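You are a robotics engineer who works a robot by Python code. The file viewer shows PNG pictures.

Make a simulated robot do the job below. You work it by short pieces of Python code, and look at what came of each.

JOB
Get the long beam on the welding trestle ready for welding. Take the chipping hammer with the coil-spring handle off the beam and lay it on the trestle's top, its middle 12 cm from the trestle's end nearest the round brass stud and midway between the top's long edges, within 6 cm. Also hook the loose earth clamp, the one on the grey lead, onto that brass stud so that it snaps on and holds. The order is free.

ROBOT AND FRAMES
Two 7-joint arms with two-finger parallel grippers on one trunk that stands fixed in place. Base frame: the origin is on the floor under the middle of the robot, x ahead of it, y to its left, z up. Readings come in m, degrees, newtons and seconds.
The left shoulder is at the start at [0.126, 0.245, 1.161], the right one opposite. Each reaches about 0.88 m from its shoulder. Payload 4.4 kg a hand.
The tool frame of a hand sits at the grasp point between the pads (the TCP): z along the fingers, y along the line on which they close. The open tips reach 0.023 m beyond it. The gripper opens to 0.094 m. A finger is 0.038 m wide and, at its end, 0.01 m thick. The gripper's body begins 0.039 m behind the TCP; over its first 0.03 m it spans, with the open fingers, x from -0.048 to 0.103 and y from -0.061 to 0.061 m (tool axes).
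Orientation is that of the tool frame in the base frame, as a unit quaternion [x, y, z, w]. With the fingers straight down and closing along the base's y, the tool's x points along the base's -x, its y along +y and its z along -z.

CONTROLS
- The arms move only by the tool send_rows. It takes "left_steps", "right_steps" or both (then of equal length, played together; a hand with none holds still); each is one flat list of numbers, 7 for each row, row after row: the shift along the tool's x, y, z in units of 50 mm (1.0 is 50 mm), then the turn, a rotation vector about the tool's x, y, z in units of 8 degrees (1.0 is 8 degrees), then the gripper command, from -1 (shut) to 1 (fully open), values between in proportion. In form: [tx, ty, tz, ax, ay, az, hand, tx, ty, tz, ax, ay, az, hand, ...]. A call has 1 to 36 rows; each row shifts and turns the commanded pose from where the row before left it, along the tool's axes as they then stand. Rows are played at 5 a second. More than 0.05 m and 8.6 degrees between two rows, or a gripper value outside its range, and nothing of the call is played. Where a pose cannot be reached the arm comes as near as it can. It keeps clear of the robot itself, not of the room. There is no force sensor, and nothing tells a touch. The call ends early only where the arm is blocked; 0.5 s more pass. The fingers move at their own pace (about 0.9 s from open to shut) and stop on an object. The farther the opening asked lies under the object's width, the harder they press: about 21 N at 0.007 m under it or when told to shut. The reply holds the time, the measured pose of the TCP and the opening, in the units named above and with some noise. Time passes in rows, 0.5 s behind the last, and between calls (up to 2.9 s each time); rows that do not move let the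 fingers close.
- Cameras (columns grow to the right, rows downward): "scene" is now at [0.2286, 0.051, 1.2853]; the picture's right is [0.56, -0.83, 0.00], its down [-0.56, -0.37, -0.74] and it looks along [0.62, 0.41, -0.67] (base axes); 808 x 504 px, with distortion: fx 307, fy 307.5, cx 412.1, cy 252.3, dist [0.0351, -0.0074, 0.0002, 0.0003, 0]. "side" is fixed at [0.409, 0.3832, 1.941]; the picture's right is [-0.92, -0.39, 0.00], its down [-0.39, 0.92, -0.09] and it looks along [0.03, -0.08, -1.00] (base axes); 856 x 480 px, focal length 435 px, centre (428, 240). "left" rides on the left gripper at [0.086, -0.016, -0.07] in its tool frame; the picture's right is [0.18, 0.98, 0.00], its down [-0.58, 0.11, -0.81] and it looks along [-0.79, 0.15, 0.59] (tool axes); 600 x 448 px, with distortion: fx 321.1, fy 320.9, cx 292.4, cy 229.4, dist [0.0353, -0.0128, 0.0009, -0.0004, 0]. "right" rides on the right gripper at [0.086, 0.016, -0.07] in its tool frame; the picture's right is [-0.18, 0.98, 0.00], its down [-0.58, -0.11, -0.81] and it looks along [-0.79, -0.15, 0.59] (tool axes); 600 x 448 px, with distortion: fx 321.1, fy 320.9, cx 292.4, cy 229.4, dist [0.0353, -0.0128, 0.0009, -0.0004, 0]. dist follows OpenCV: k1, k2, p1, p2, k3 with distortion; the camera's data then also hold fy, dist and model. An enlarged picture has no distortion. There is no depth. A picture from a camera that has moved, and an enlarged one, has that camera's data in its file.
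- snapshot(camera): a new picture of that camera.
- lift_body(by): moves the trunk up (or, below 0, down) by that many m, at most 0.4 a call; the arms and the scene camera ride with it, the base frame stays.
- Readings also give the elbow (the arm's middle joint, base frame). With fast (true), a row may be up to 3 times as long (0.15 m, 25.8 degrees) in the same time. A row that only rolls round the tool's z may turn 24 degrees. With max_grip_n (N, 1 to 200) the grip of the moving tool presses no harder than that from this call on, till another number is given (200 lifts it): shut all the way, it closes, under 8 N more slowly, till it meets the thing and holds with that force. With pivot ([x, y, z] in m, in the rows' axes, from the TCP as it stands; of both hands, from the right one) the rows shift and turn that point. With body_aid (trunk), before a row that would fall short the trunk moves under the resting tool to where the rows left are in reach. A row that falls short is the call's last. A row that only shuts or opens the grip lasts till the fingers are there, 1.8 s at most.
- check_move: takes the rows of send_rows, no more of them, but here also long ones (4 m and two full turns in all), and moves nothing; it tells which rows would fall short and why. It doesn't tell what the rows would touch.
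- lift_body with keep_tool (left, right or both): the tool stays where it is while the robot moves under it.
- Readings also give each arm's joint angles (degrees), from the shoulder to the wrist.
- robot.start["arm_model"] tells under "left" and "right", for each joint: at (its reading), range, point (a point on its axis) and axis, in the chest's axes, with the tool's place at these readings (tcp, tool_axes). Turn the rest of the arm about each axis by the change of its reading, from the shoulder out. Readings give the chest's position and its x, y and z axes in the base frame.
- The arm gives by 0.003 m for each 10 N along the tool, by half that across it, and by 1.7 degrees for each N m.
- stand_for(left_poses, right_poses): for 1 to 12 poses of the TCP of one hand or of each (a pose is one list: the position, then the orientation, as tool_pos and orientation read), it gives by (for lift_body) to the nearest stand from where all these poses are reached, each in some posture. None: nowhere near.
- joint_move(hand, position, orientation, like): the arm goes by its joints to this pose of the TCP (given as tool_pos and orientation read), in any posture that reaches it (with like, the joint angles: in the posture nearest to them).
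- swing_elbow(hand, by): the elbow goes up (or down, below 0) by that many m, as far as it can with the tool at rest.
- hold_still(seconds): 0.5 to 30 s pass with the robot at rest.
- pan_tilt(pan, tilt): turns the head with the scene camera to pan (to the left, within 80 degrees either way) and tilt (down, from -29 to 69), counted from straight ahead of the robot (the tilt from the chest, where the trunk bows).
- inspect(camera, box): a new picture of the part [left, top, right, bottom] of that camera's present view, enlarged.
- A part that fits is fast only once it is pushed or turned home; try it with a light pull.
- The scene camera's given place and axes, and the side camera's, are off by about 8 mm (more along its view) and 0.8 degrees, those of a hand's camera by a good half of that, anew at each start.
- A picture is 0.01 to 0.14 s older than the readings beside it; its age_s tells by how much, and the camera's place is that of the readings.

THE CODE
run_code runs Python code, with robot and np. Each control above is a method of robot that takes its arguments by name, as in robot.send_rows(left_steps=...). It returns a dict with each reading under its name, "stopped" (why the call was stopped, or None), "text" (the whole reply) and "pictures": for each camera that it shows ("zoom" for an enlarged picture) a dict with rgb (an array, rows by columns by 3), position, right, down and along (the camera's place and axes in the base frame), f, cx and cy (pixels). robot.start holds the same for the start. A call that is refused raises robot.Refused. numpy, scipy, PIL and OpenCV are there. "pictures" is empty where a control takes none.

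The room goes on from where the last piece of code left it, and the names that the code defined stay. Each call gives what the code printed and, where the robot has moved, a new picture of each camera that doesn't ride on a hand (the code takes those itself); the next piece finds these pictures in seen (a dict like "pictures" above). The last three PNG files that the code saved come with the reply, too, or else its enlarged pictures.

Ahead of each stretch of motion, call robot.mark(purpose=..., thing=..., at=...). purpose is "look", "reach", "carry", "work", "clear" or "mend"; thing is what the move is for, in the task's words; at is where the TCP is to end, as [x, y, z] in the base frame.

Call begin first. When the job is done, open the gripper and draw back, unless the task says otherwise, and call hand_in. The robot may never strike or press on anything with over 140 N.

Request:
begin()

```text
The code runs in /workdir/runs/start0.
clock: 0.0
left_tool_pos: [0.4439, 0.4559, 1.1621]
left_orientation: [0.0, 1.0, 0.0, 0.0]
left_gripper_width: 0.094
left_joint angles: [5.2, 92.3, 38.3, 120.3, 105.8, -111.6, 35.8]
left_elbow: [0.1673, 0.6167, 1.1912]
right_tool_pos: [0.4587, 0.0081, 1.2045]
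right_orientation: [0.0, 1.0, 0.001, 0.0]
right_gripper_width: 0.0941
right_joint angles: [113.4, 43.1, -55.3, 116.6, -68.5, 103.6, -77.0]
right_elbow: [0.5067, -0.3268, 1.273]
trunk travel left (down, up): [-0.175, 0.213]
chest position: [0.104, 0.0001, 1.1684]
chest axes: [[0.9576, 0.0004, -0.2881], [-0.0004, 1.0, 0.0], [0.2881, 0.0001, 0.9576]]
head pan, tilt: [33.8, 42.0]
at 0 s; pictures: scene, side
```

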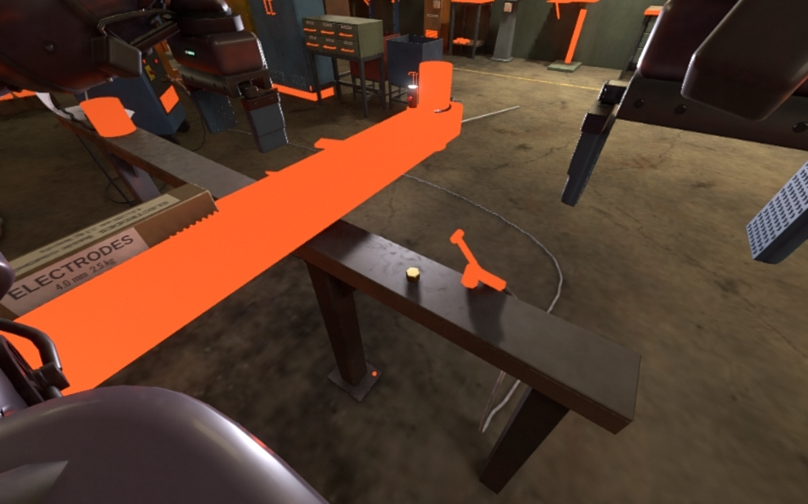

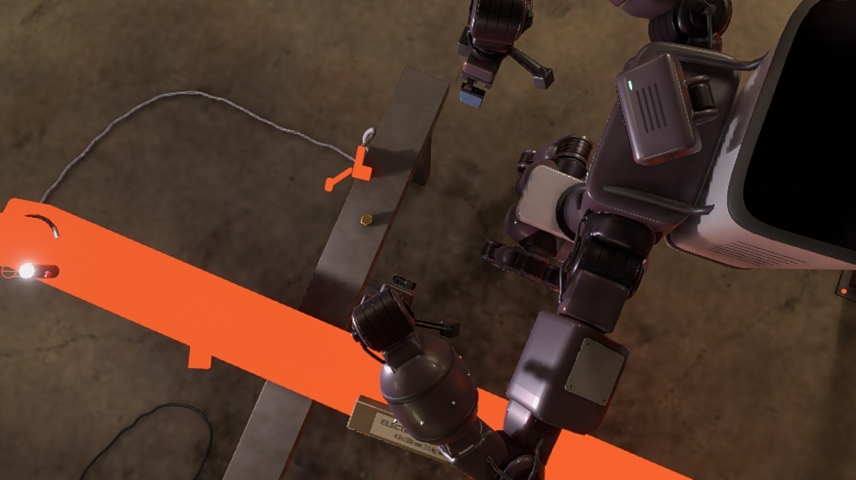

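```python
from PIL import Image
import json
print(robot.start.keys())
print(robot.start['arm_model'])
for k,p in robot.start['pictures'].items():
    print(k,{a:b for a,b in p.items() if a!='rgb'})
def save(p,name): Image.fromarray(p['rgb']).save(name)
r=robot.snapshot(camera='left'); save(r['pictures']['left'],'l0.png'); L0=r['pictures']['left']
r=robot.snapshot(camera='right'); save(r['pictures']['right'],'r0.png'); R0=r['pictures']['right']
print(r['text'])
```

```text
dict_keys(['stopped', 'text', 'clock', 'left_tool_pos', 'left_orientation', 'left_gripper_width', 'left_joint angles', 'left_elbow', 'right_tool_pos', 'right_orientation', 'right_gripper_width', 'right_joint angles', 'right_elbow', 'trunk travel left (down, up)', 'chest position', 'chest axes', 'head pan, tilt', 'pictures', 'arm_model'])
{'left': {'at': [5.17, 92.3, 38.34, 120.34, 105.84, -111.65, 35.8], 'range': [[-66.0, 170.0], [-23.0, 147.0], [-147.0, 147.0], [2.0, 144.0], [-164.0, 164.0], [-115.0, 115.0], [-172.0, 172.0]], 'point': [[0.02, 0.1708, 0.0], [0.022, 0.2448, 0.0001], [0.0246, 0.3569, 0.0047], [0.0537, 0.6173, 0.0372], [0.1341, 0.5838, 0.1124], [0.2788, 0.4561, 0.2464], [0.2946, 0.4561, 0.1938]], 'axis': [[0.0, -0.9553, -0.2955], [0.9959, -0.0266, 0.0861], [-0.0231, -0.9989, -0.0412], [0.6861, 0.0141, -0.7273], [-0.6159, 0.5434, -0.5704], [-0.5598, -0.8113, -0.1685], [-0.2881, -0.0001, 0.9576]], 'slides': [False, False, False, False, False, False, False], 'tcp': [0.3255, 0.4561, 0.0913], 'tool_axes': [[-0.9576, -0.0004, -0.2881], [-0.0004, 1.0, 0.0], [0.2881, 0.0001, -0.9576]]}, 'right': {'at': [113.39, 43.11, -55.3, 116.59, -68.53, 103.6, -77.04], 'range': [[-66.0, 170.0], [-23.0, 147.0], [-147.0, 147.0], [2.0, 144.0], [-164.0, 164.0], [-115.0, 115.0], [-172.0, 172.0]], 'point': [[0.02,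 -0.1708, 0.0], [0.0401, -0.2358, 0.0292], [0.1328, -0.2708, 0.082], [0.3524, -0.324, 0.2185], [0.3467, -0.2153, 0.2557], [0.2817, 0.0073, 0.2938], [0.2975, 0.0073, 0.2411]], 'axis': [[0.0, -0.9553, 0.2955], [0.397, -0.2712, -0.8768], [0.8255, -0.3121, 0.4703], [-0.5548, -0.2954, 0.7778], [-0.2766, 0.9472, 0.1624], [-0.9333, -0.2245, -0.2803], [0.2876, -0.0001, -0.9577]], 'slides': [False, False, False, False, False, False, False], 'tcp': [0.3283, 0.0073, 0.1387], 'tool_axes': [[-0.9577, -0.0002, -0.2877], [-0.0002, 1.0, -0.0001], [0.2876, -0.0001, -0.9577]]}}
scene {'position': array([0.2286, 0.051 , 1.2853]), 'right': array([ 0.5569, -0.8306,  0.    ]), 'down': array([-0.5559, -0.3727, -0.7431]), 'along': array([ 0.6172,  0.4138, -0.6692]), 'f': 307.0, 'cx': 412.1, 'cy': 252.3, 'fy': 307.5, 'dist': array([ 0.0351, -0.0074,  0.0002,  0.0003,  0.    ]), 'model': 'radial', 'age_s': 0.099}
right {'position': array([0.3744, 0.0237, 1.2763]), 'right': array([ 1.826e-01,  9.832e-01, -1.000e-04]), 'down': array([ 0.581 , -0.1078,  0.8067]), 'along': array([ 0.7931, -0.1474, -0.5909]), 'f': 321.1, 'cx': 292.4, 'cy': 229.4, 'fy': 320.9, 'dist': array([ 0.0353, -0.0128,  0.0009, -0.0004,  0.    ]), 'model': 'radial', 'age_s': 0.094}
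left {'position': array([0.3559, 0.4405, 1.2312]), 'right': array([-1.861e-01,  9.826e-01,  7.000e-04]), 'down': array([0.5806, 0.1095, 0.8069]), 'along': array([ 0.7927,  0.1506, -0.5907]), 'f': 321.1, 'cx': 292.4, 'cy': 229.4, 'fy': 320.9, 'dist': array([ 0.0353, -0.0128,  0.0009, -0.0004,  0.    ]), 'model': 'radial', 'age_s': 0.112}
side {'position': array([0.409 , 0.3832, 1.941 ]), 'right': array([-0.9216, -0.3881,  0.    ]), 'down': array([-0.3866,  0.9181, -0.0878]), 'along': array([ 0.0341, -0.0809, -0.9961]), 'f': 435.1, 'cx': 428.0, 'cy': 240.0, 'age_s': 0.104}
taken
at 0 s; pictures: l0.png, r0.png
```

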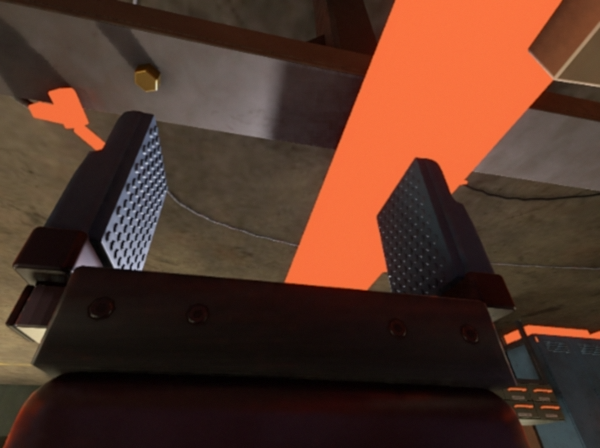

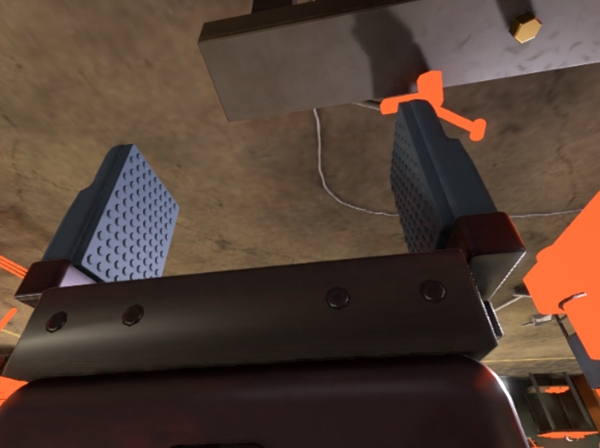

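```python
def insp(cam,box,name):
    r=robot.inspect(camera=cam,box=box); p=r['pictures']['zoom']; save(p,name); return p
Z1=insp('side',[300,110,430,240],'z1.png')
Z2=insp('scene',[390,210,530,310],'z2.png')
Z3=insp('scene',[0,130,400,400],'z3.png')
print({a:b for a,b in Z1.items() if a!='rgb'}, Z1['rgb'].shape)
```

```text
{'position': array([0.409 , 0.3832, 1.941 ]), 'right': array([-0.9216, -0.3881,  0.    ]), 'down': array([-0.3866,  0.9181, -0.0878]), 'along': array([ 0.0341, -0.0809, -0.9961]), 'f': 1606.5, 'cx': 660.6, 'cy': 480.0, 'age_s': 0.104} (480, 856, 3)
at 0 s; pictures: z1.png, z2.png, z3.png
```

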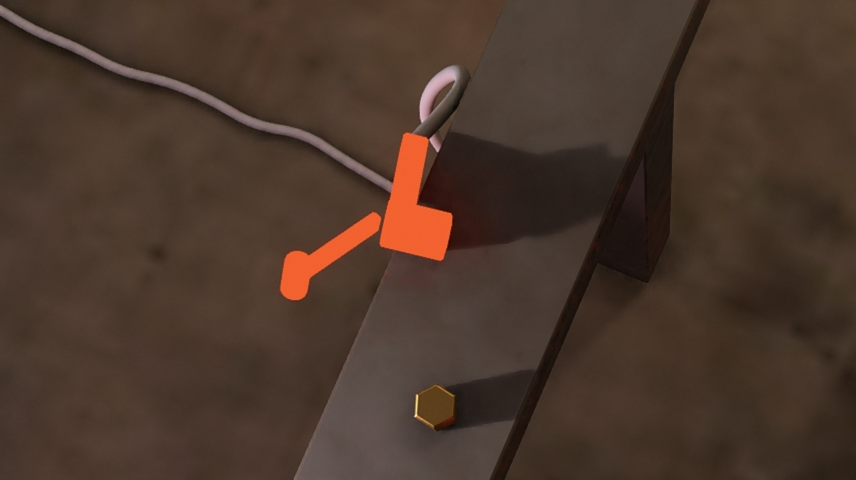

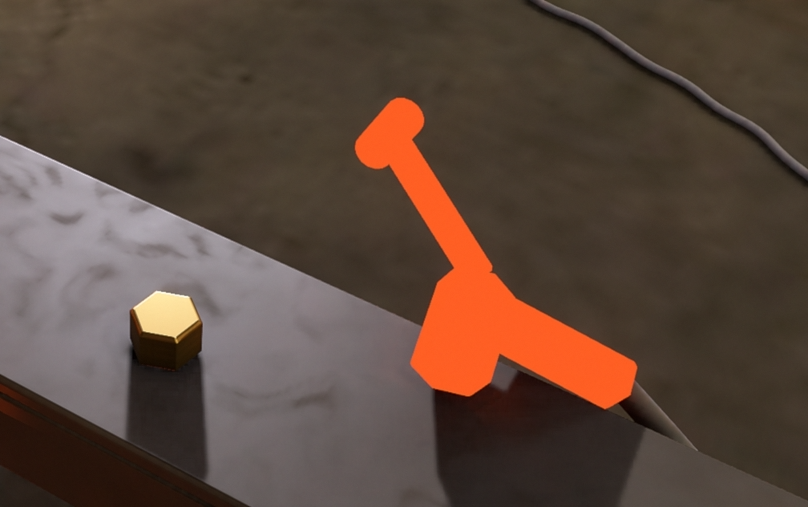

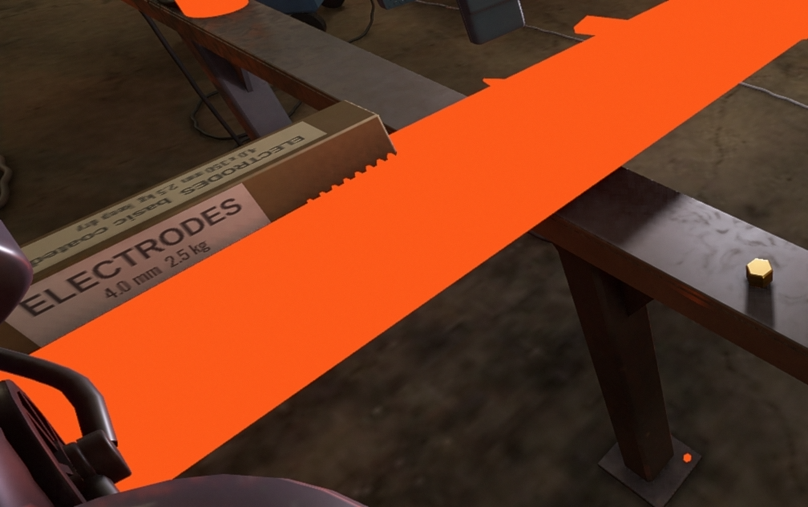

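```python
import cv2
def enh(p,name,sig=1.5,gain=12):
    im=p['rgb'].astype(np.float32)
    m=((im[...,0]>225)&(im[...,1]>60)&(im[...,1]<140)&(im[...,2]<90)).astype(np.float32)
    m=cv2.erode(m,np.ones((3,3)))
    b=cv2.GaussianBlur(im*m[...,None],(0,0),sig)/np.maximum(cv2.GaussianBlur(m,(0,0),sig),1e-3)[...,None]
    mean=np.median(im[m>0],axis=0)
    print(mean, im[m>0].std(0))
    o=np.clip((b-mean)*gain+128,0,255)
    o[m==0]=im[m==0]
    Image.fromarray(o.astype(np.uint8)).save(name)
Z4=insp('scene',[120,140,340,290],'z4.png')
enh(Z4,'e1.png',gain=25)
Z5=insp('side',[150,240,520,480],'z5.png')
enh(Z5,'e2.png',gain=25)
save(Z5,'z5.png')
```

```text
[252.  88.  25.] [0.82011217 0.7716996  0.77974117]
[239.  81.  23.] [0.7688632 0.765374  0.780855 ]
at 0 s; pictures: e1.png, e2.png, z5.png
```

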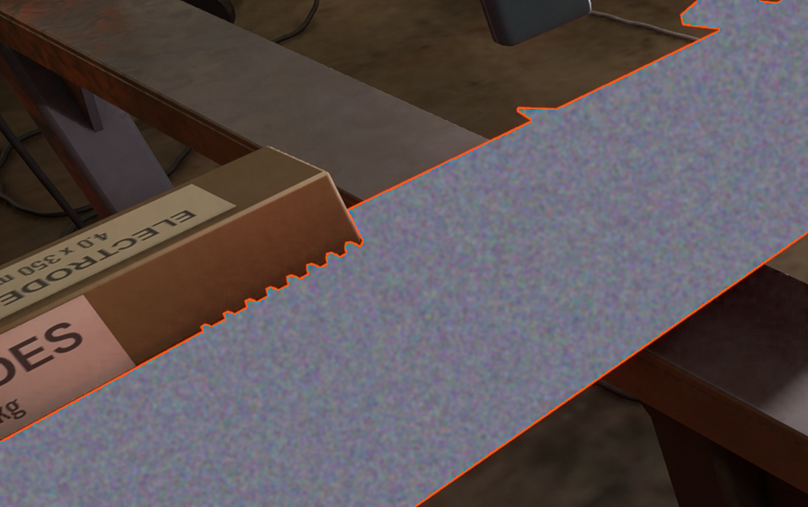

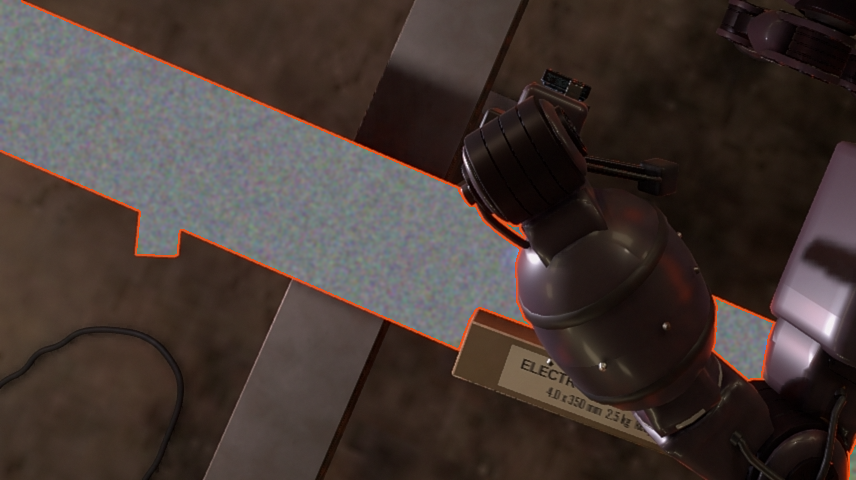

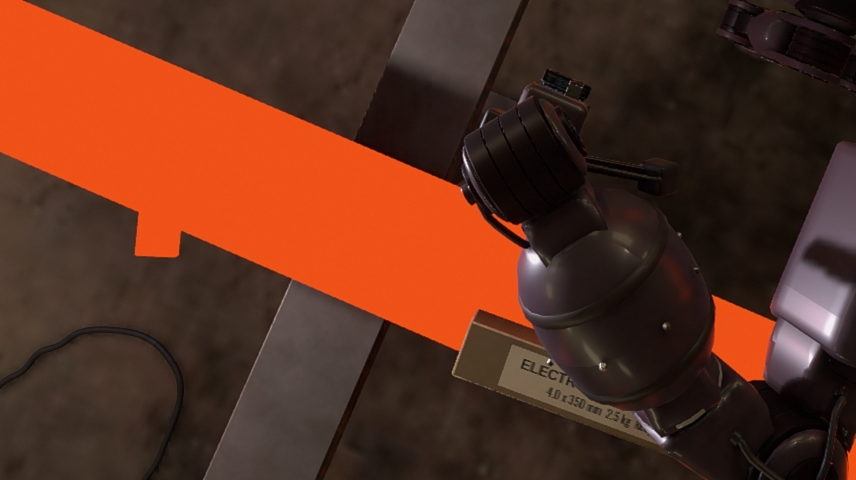

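```python
def ray(p,u,v):
    f=p['f']; fy=p.get('fy',f)
    if 'dist' in p and p['dist'] is not None:
        K=np.array([[f,0,p['cx']],[0,fy,p['cy']],[0,0,1.]])
        x,y=cv2.undistortPoints(np.array([[[u,v]]],float),K,np.array(p['dist'],float))[0,0]
    else: x,y=(u-p['cx'])/f,(v-p['cy'])/fy
    d=x*np.array(p['right'])+y*np.array(p['down'])+np.array(p['along'])
    return np.array(p['position'],float),d/np.linalg.norm(d)
def proj(p,X):
    X=np.atleast_2d(np.array(X,float))-p['position']
    c=np.stack([X@p['right'],X@p['down'],X@p['along']],1)
    x=c[:,0]/c[:,2]; y=c[:,1]/c[:,2]
    if 'dist' in p and p['dist'] is not None:
        k1,k2,p1,p2,k3=p['dist']; r2=x*x+y*y; s=1+k1*r2+k2*r2**2+k3*r2**3
        x,y=x*s+2*p1*x*y+p2*(r2+2*x*x), y*s+p1*(r2+2*y*y)+2*p2*x*y
    return np.stack([x*p['f']+p['cx'],y*p.get('fy',p['f'])+p['cy']],1)
def onz(p,u,v,z):
    o,d=ray(p,u,v); return o+d*(z-o[2])/d[2]
def tri(*obs):
    A=np.zeros((3,3));b=np.zeros(3);rs=[ray(*o) for o in obs]
    for o,d in rs:
        M=np.eye(3)-np.outer(d,d);A+=M;b+=M@o
    X=np.linalg.solve(A,b)
    return X,[round(float(np.linalg.norm(np.cross(X-o,d))),4) for o,d in rs]
np.set_printoptions(precision=4,suppress=True)
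SC0=robot.start['pictures']['scene']; SD0=robot.start['pictures']['side']
print('stud top',tri((Z1,435,406),(Z2,165,313),(L0,146,78),(R0,528,29)))
print('stud top',tri((Z1,435,406),(Z2,165,313)))
print('stud top',tri((L0,146,78),(R0,528,29)))
Z6=insp('scene',[150,180,250,250],'z6.png')
Z7=insp('scene',[240,110,380,200],'z7.png')
Z8=insp('scene',[370,40,530,160],'z8.png')
```

```text
stud top (array([0.6147, 0.2992, 0.8145]), [0.006, 0.0079, 0.0061, 0.0083])
stud top (array([0.614 , 0.3062, 0.8133]), [0.0015, 0.0015])
stud top (array([0.6179, 0.2919, 0.8119]), [0.0004, 0.0004])
at 0 s; pictures: z6.png, z7.png, z8.png
```

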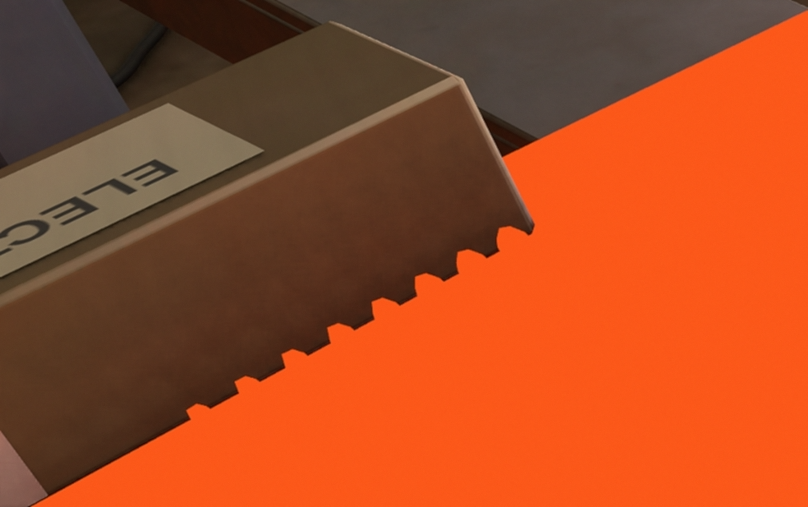

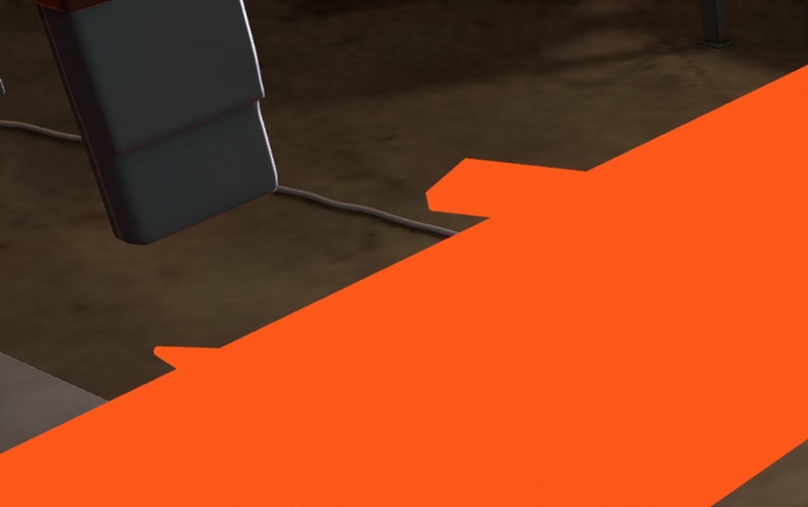

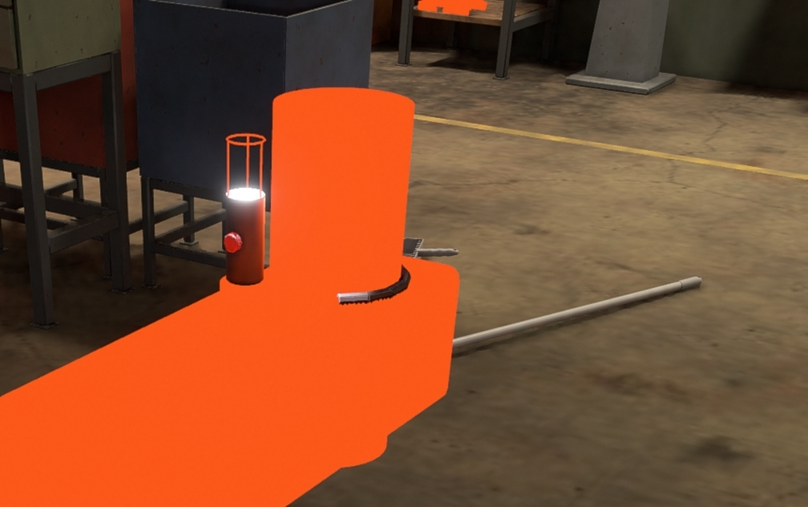

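```python
Z9=insp('scene',[540,320,680,450],'z9.png')
Z10=insp('side',[370,50,480,130],'z10.png')
Z11=insp('scene',[20,70,200,210],'z11.png')
print('capsule',tri((Z1,295,275),(Z2,390,133),(R0,479,130)))
print('rod end',tri((Z1,376,219),(Z2,478,268)))
print('handle end',tri((Z1,416,135),(Z2,622,380)))
print('block',tri((Z1,418,232),(Z2,460,335)))
```

```text
capsule (array([0.7371, 0.261 , 0.8471]), [0.0024, 0.0074, 0.0088])
rod end (array([0.7027, 0.2028, 0.8246]), [0.0035, 0.0035])
handle end (array([0.7081, 0.1314, 0.7933]), [0.0059, 0.0059])
block (array([0.6753, 0.1968, 0.8105]), [0.0028, 0.0028])
at 0 s; pictures: z9.png, z10.png, z11.png
```

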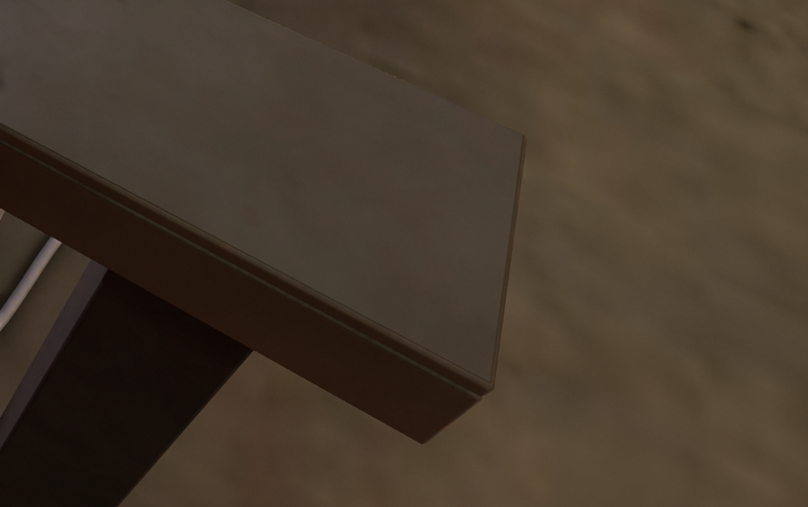

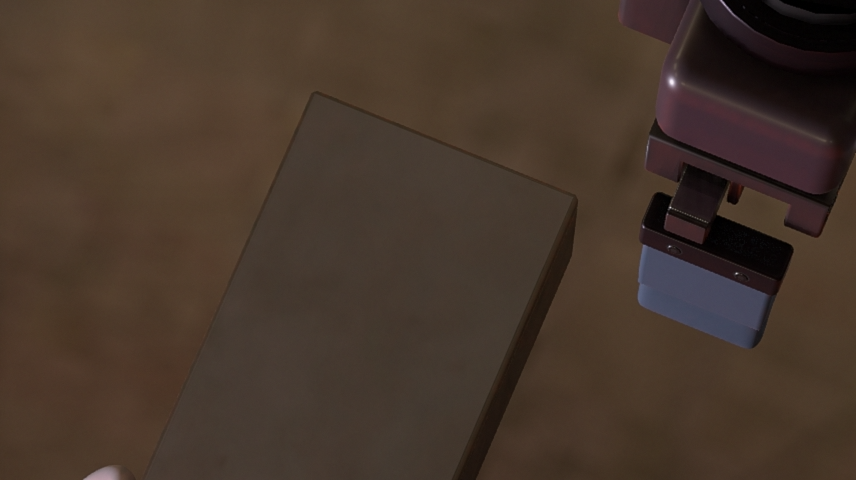

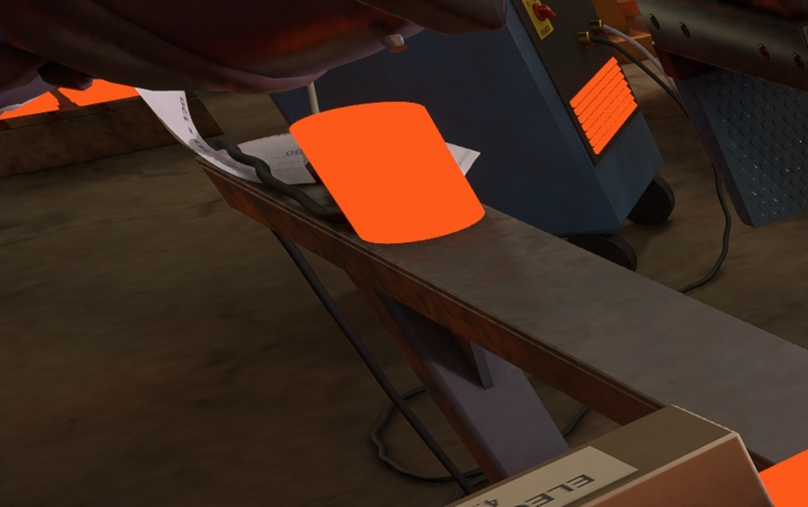

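```python
print('far corner',tri((Z9,524,137),(Z10,315,93),(R0,229,121)))
print('near corner',tri((Z9,491,388),(Z10,576,198),(R0,198,41)))
ZR1=insp('right',[350,40,510,160],'zr1.png')
ZL1=insp('left',[0,50,170,180],'zl1.png')
ZL2=insp('left',[400,0,600,220],'zl2.png')
```

```text
far corner (array([ 0.6917, -0.1344,  0.7863]), [0.0128, 0.0012, 0.014])
near corner (array([ 0.5604, -0.1329,  0.7897]), [0.0119, 0.0015, 0.013])
at 0 s; pictures: zr1.png, zl1.png, zl2.png
```

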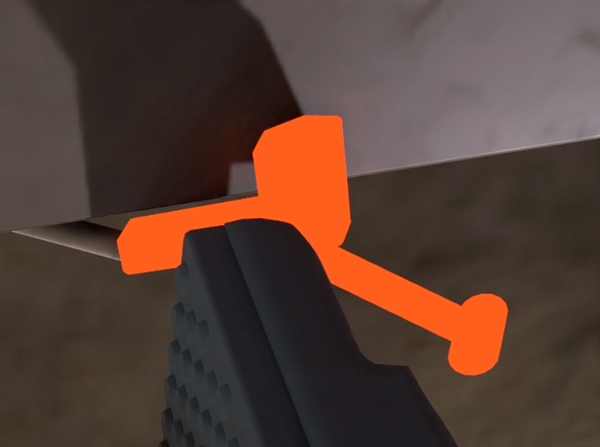

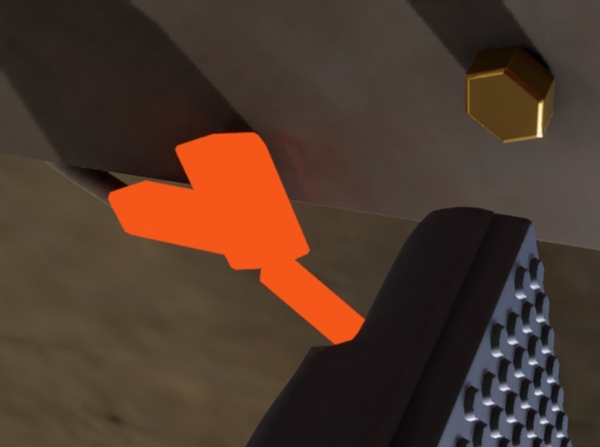

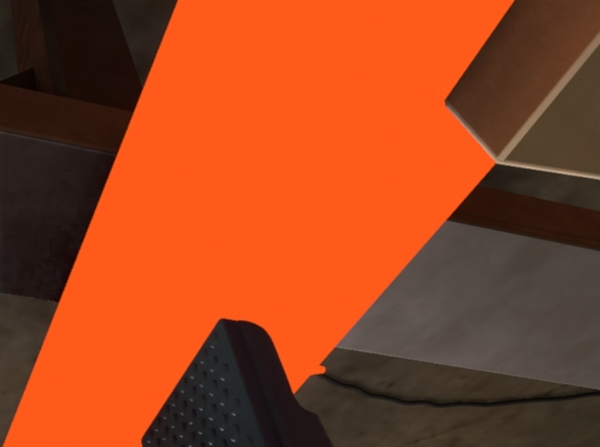

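```python
print('tab c1',tri((Z5,136,255),(Z7,466,158)))
print('tab c2',tri((Z5,178,256),(Z7,427,195)))
print('spike',tri((ZL2,326,371),(Z7,154,350)))
print('box top near corner',tri((Z5,478,311),(Z6,460,78),(ZL2,498,161)))
print('box top far corner',tri((Z5,453,376),(Z6,333,22)))
print('box bottom corner',tri((Z6,533,230),(ZL2,446,102)))
A1=insp('side',[0,170,130,310],'a1.png')
A2=insp('side',[220,330,420,480],'a2.png')
A3=insp('side',[440,370,720,480],'a3.png')
```

```text
tab c1 (array([0.8353, 0.7837, 0.9212]), [0.0001, 0.0001])
tab c2 (array([0.7909, 0.766 , 0.9207]), [0.0004, 0.0004])
spike (array([0.6003, 0.7149, 0.9376]), [0.0067, 0.0067])
box top near corner (array([0.4497, 0.6737, 0.9735]), [0.0032, 0.0039, 0.0066])
box top far corner (array([0.4471, 0.7488, 0.963 ]), [0.0027, 0.0027])
box bottom corner (array([0.4558, 0.6871, 0.9134]), [0.0042, 0.0042])
at 0 s; pictures: a1.png, a2.png, a3.png
```

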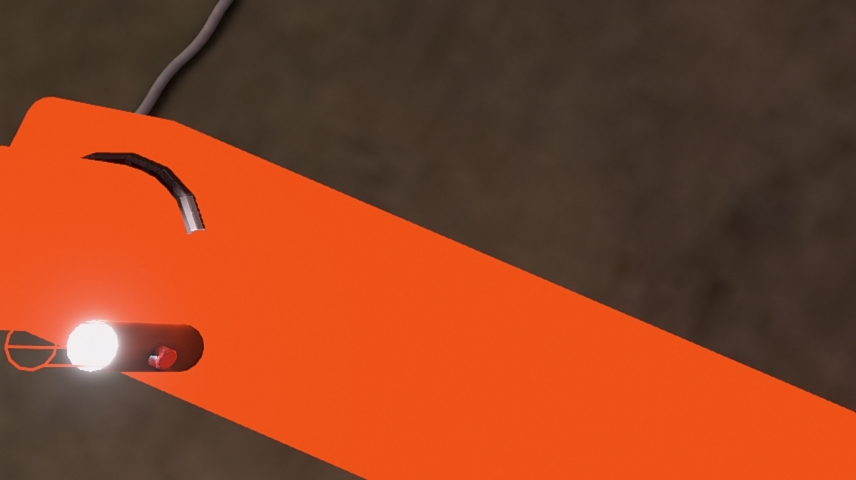

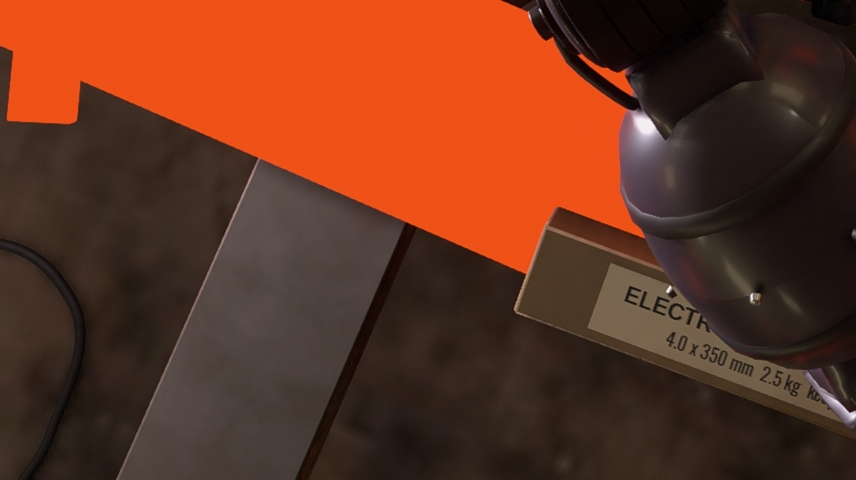

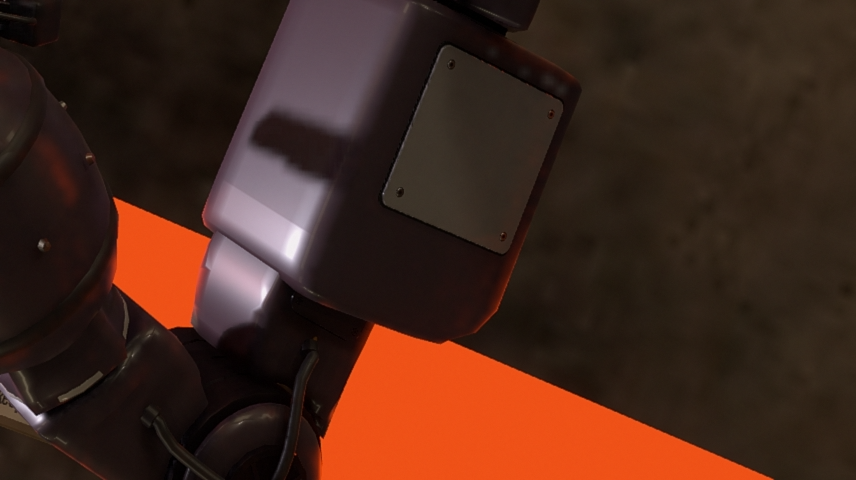

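```python
B1=insp('scene',[375,248,455,298],'b1.png')
B2=insp('right',[485,0,585,75],'b2.png')
B3=insp('left',[96,40,196,115],'b3.png')
```

```text
at 0 s; pictures: b1.png, b2.png, b3.png
```

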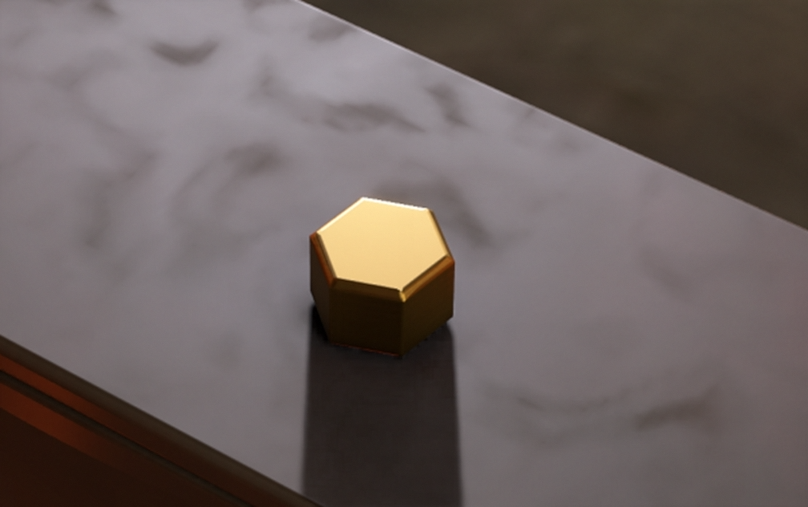

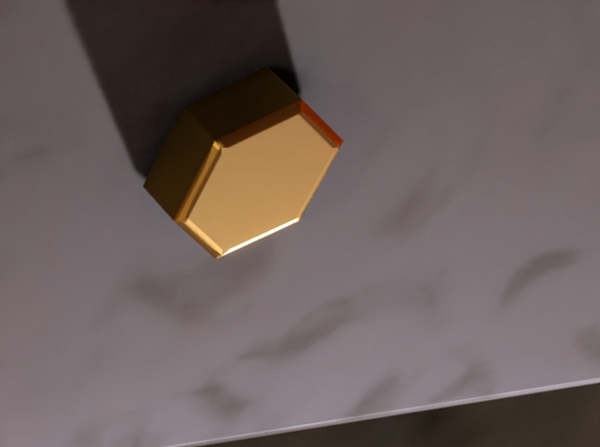

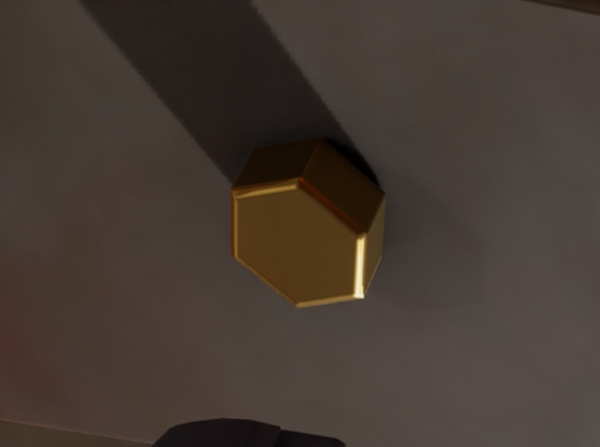

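```python
def gam(p,name,g=0.55):
    im=(255*(p['rgb']/255.)**g).astype(np.uint8); Image.fromarray(im).save(name)
C1=insp('side',[310,120,430,200],'c1.png'); gam(C1,'c1.png',0.6)
C2=insp('scene',[430,220,570,350],'c2.png'); gam(C2,'c2.png',0.6)
C3=insp('right',[320,0,500,150],'c3.png'); gam(C3,'c3.png',0.6)
```

```text
at 0 s; pictures: c1.png, c2.png, c3.png
```

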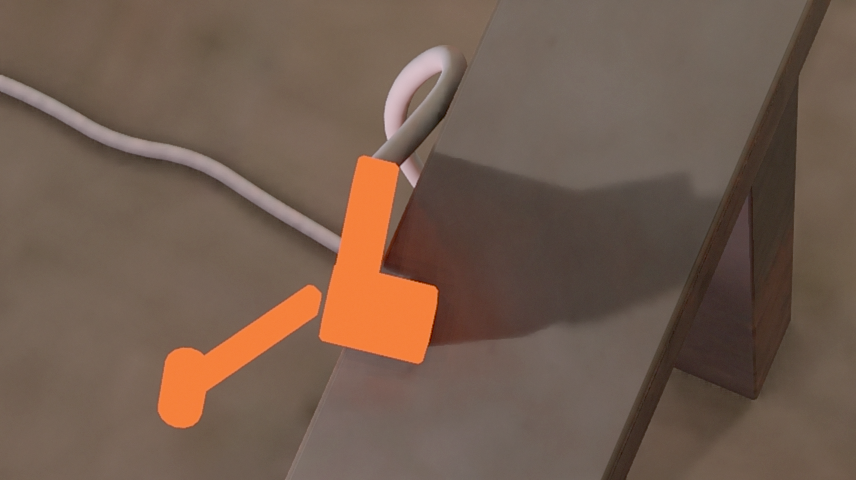

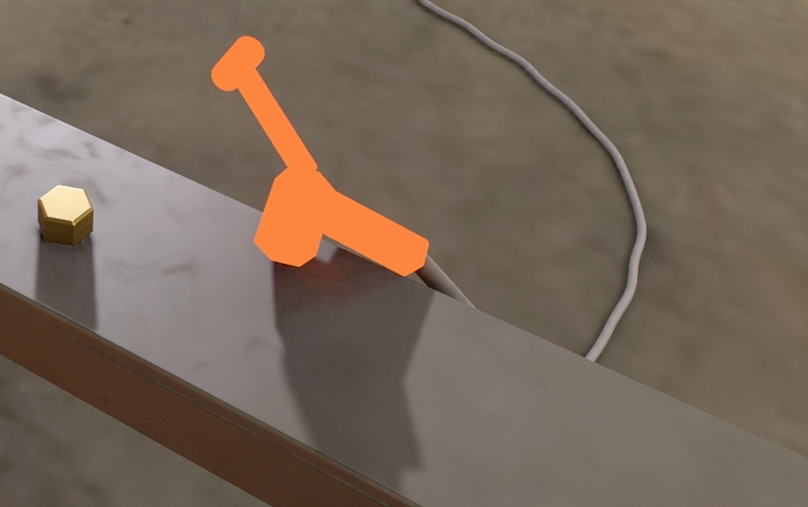

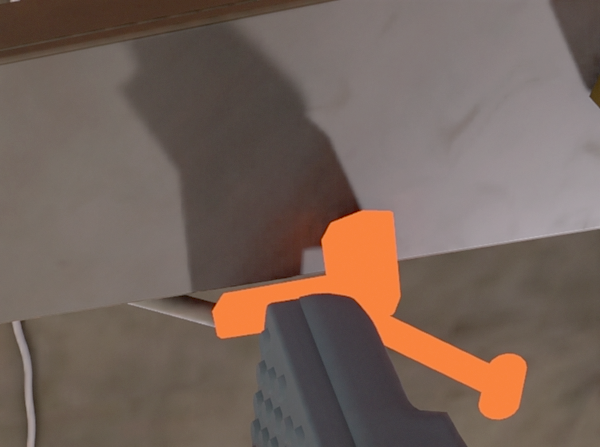

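```python
D1=insp('scene',[180,60,320,170],'d1.png'); gam(D1,'d1.png',0.5)
D2=insp('scene',[540,60,808,280],'d2.png'); gam(D2,'d2.png',0.5)
D3=insp('side',[430,30,570,120],'d3.png'); gam(D3,'d3.png',0.5)
```

```text
at 0 s; pictures: d1.png, d2.png, d3.png
```

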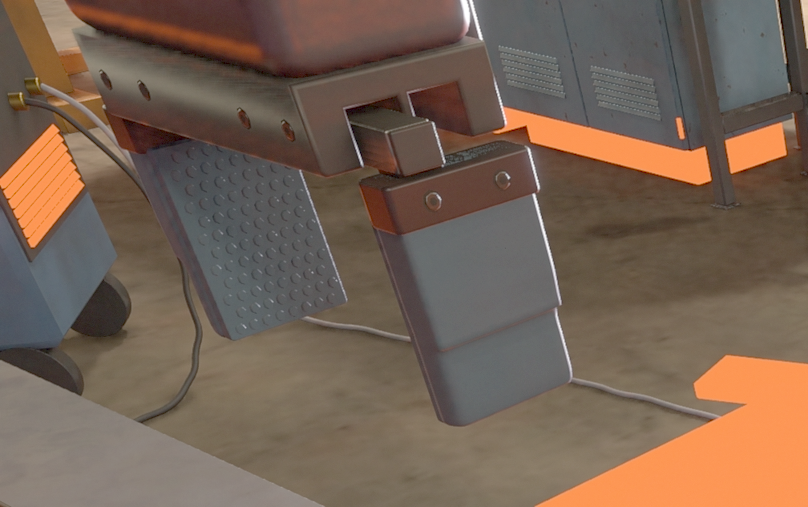

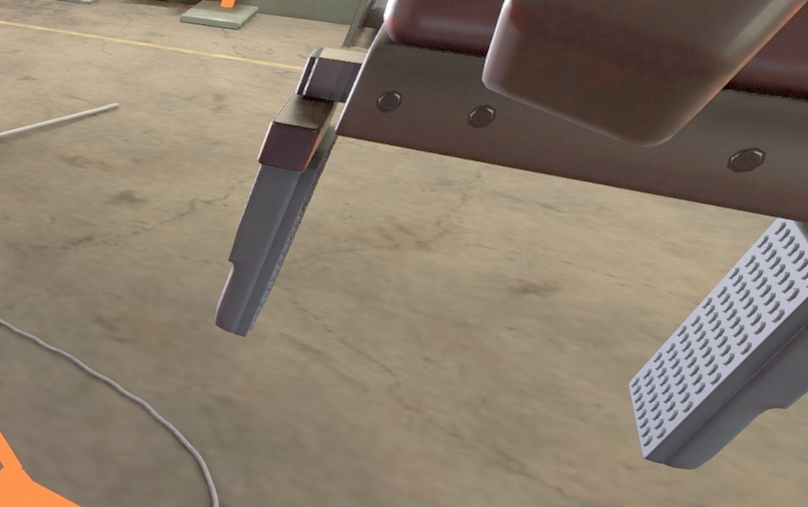

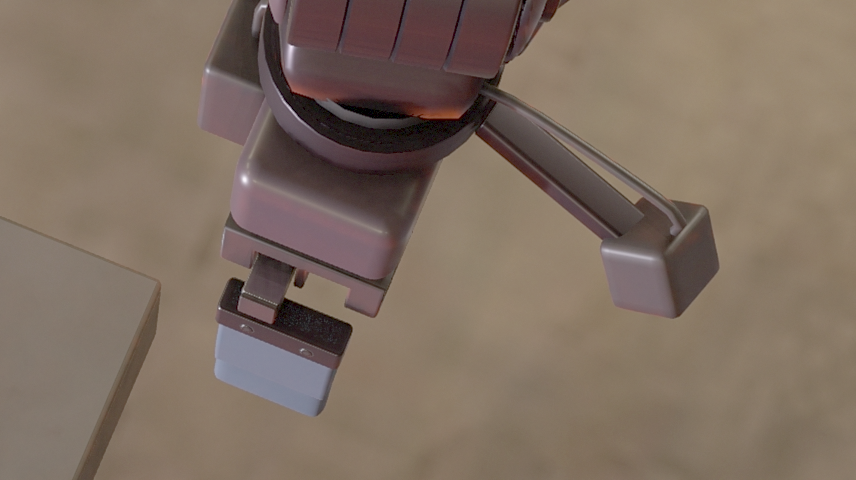

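```python
D4=insp('scene',[260,190,440,420],'d4.png'); gam(D4,'d4.png',0.5)
D5=insp('side',[280,200,440,340],'d5.png'); gam(D5,'d5.png',0.5)
D6=insp('left',[150,0,420,200],'d6.png'); gam(D6,'d6.png',0.5)
```

```text
at 0 s; pictures: d4.png, d5.png, d6.png
```

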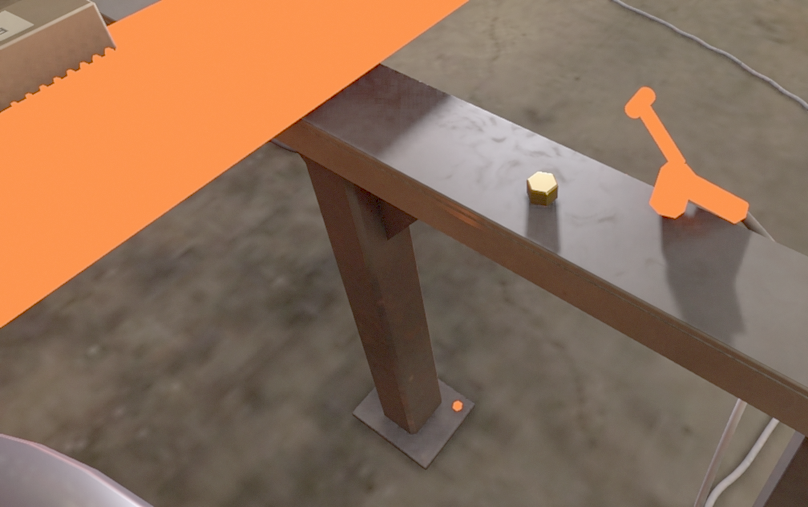

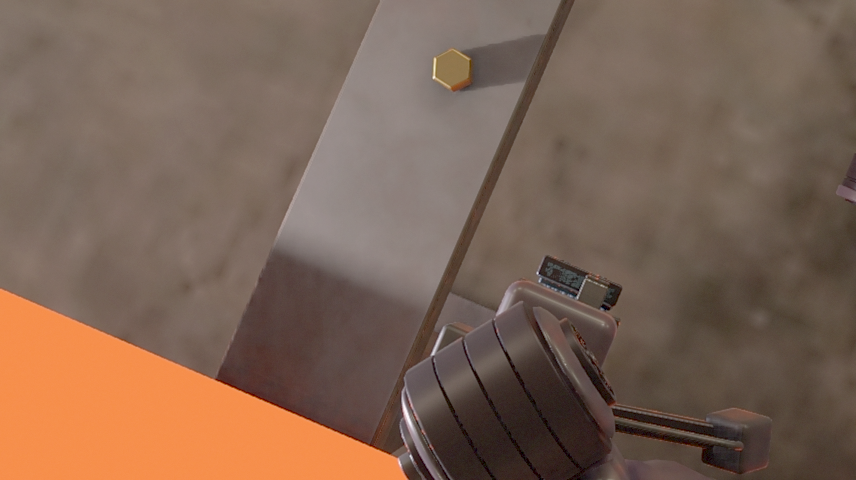

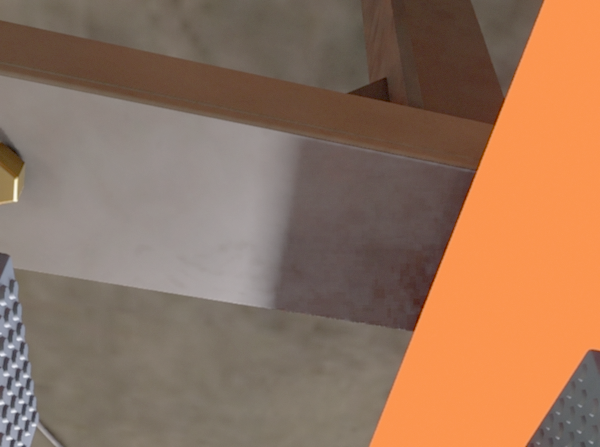

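```python
E1=insp('left',[90,90,230,230],'e1.png'); gam(E1,'e1.png',0.5)
E2=insp('left',[350,130,490,270],'e2.png'); gam(E2,'e2.png',0.5)
E3=insp('right',[80,10,260,230],'e3.png'); gam(E3,'e3.png',0.5)
```

```text
at 0 s; pictures: e1.png, e2.png, e3.png
```

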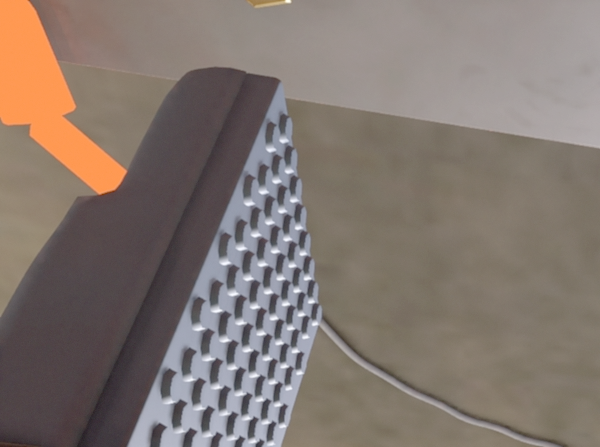

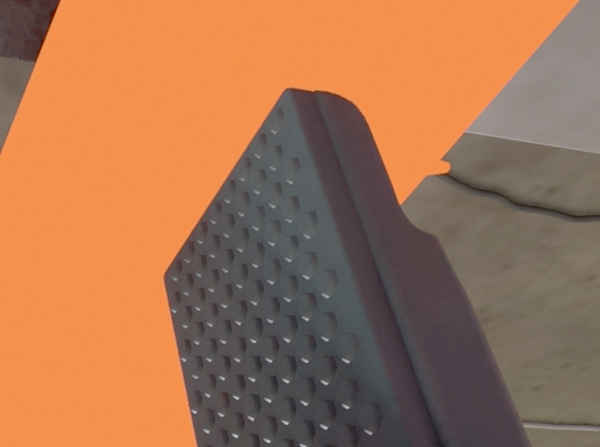

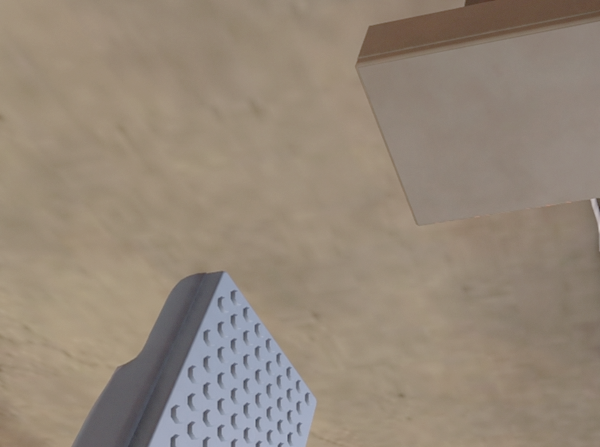

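```python
E4=insp('right',[350,80,490,220],'e4.png'); gam(E4,'e4.png',0.5)
E5=insp('right',[480,200,600,448],'e5.png'); gam(E5,'e5.png',0.6)
E6=insp('left',[480,300,600,448],'e6.png'); gam(E6,'e6.png',0.6)
```

```text
at 0 s; pictures: e4.png, e5.png, e6.png
```

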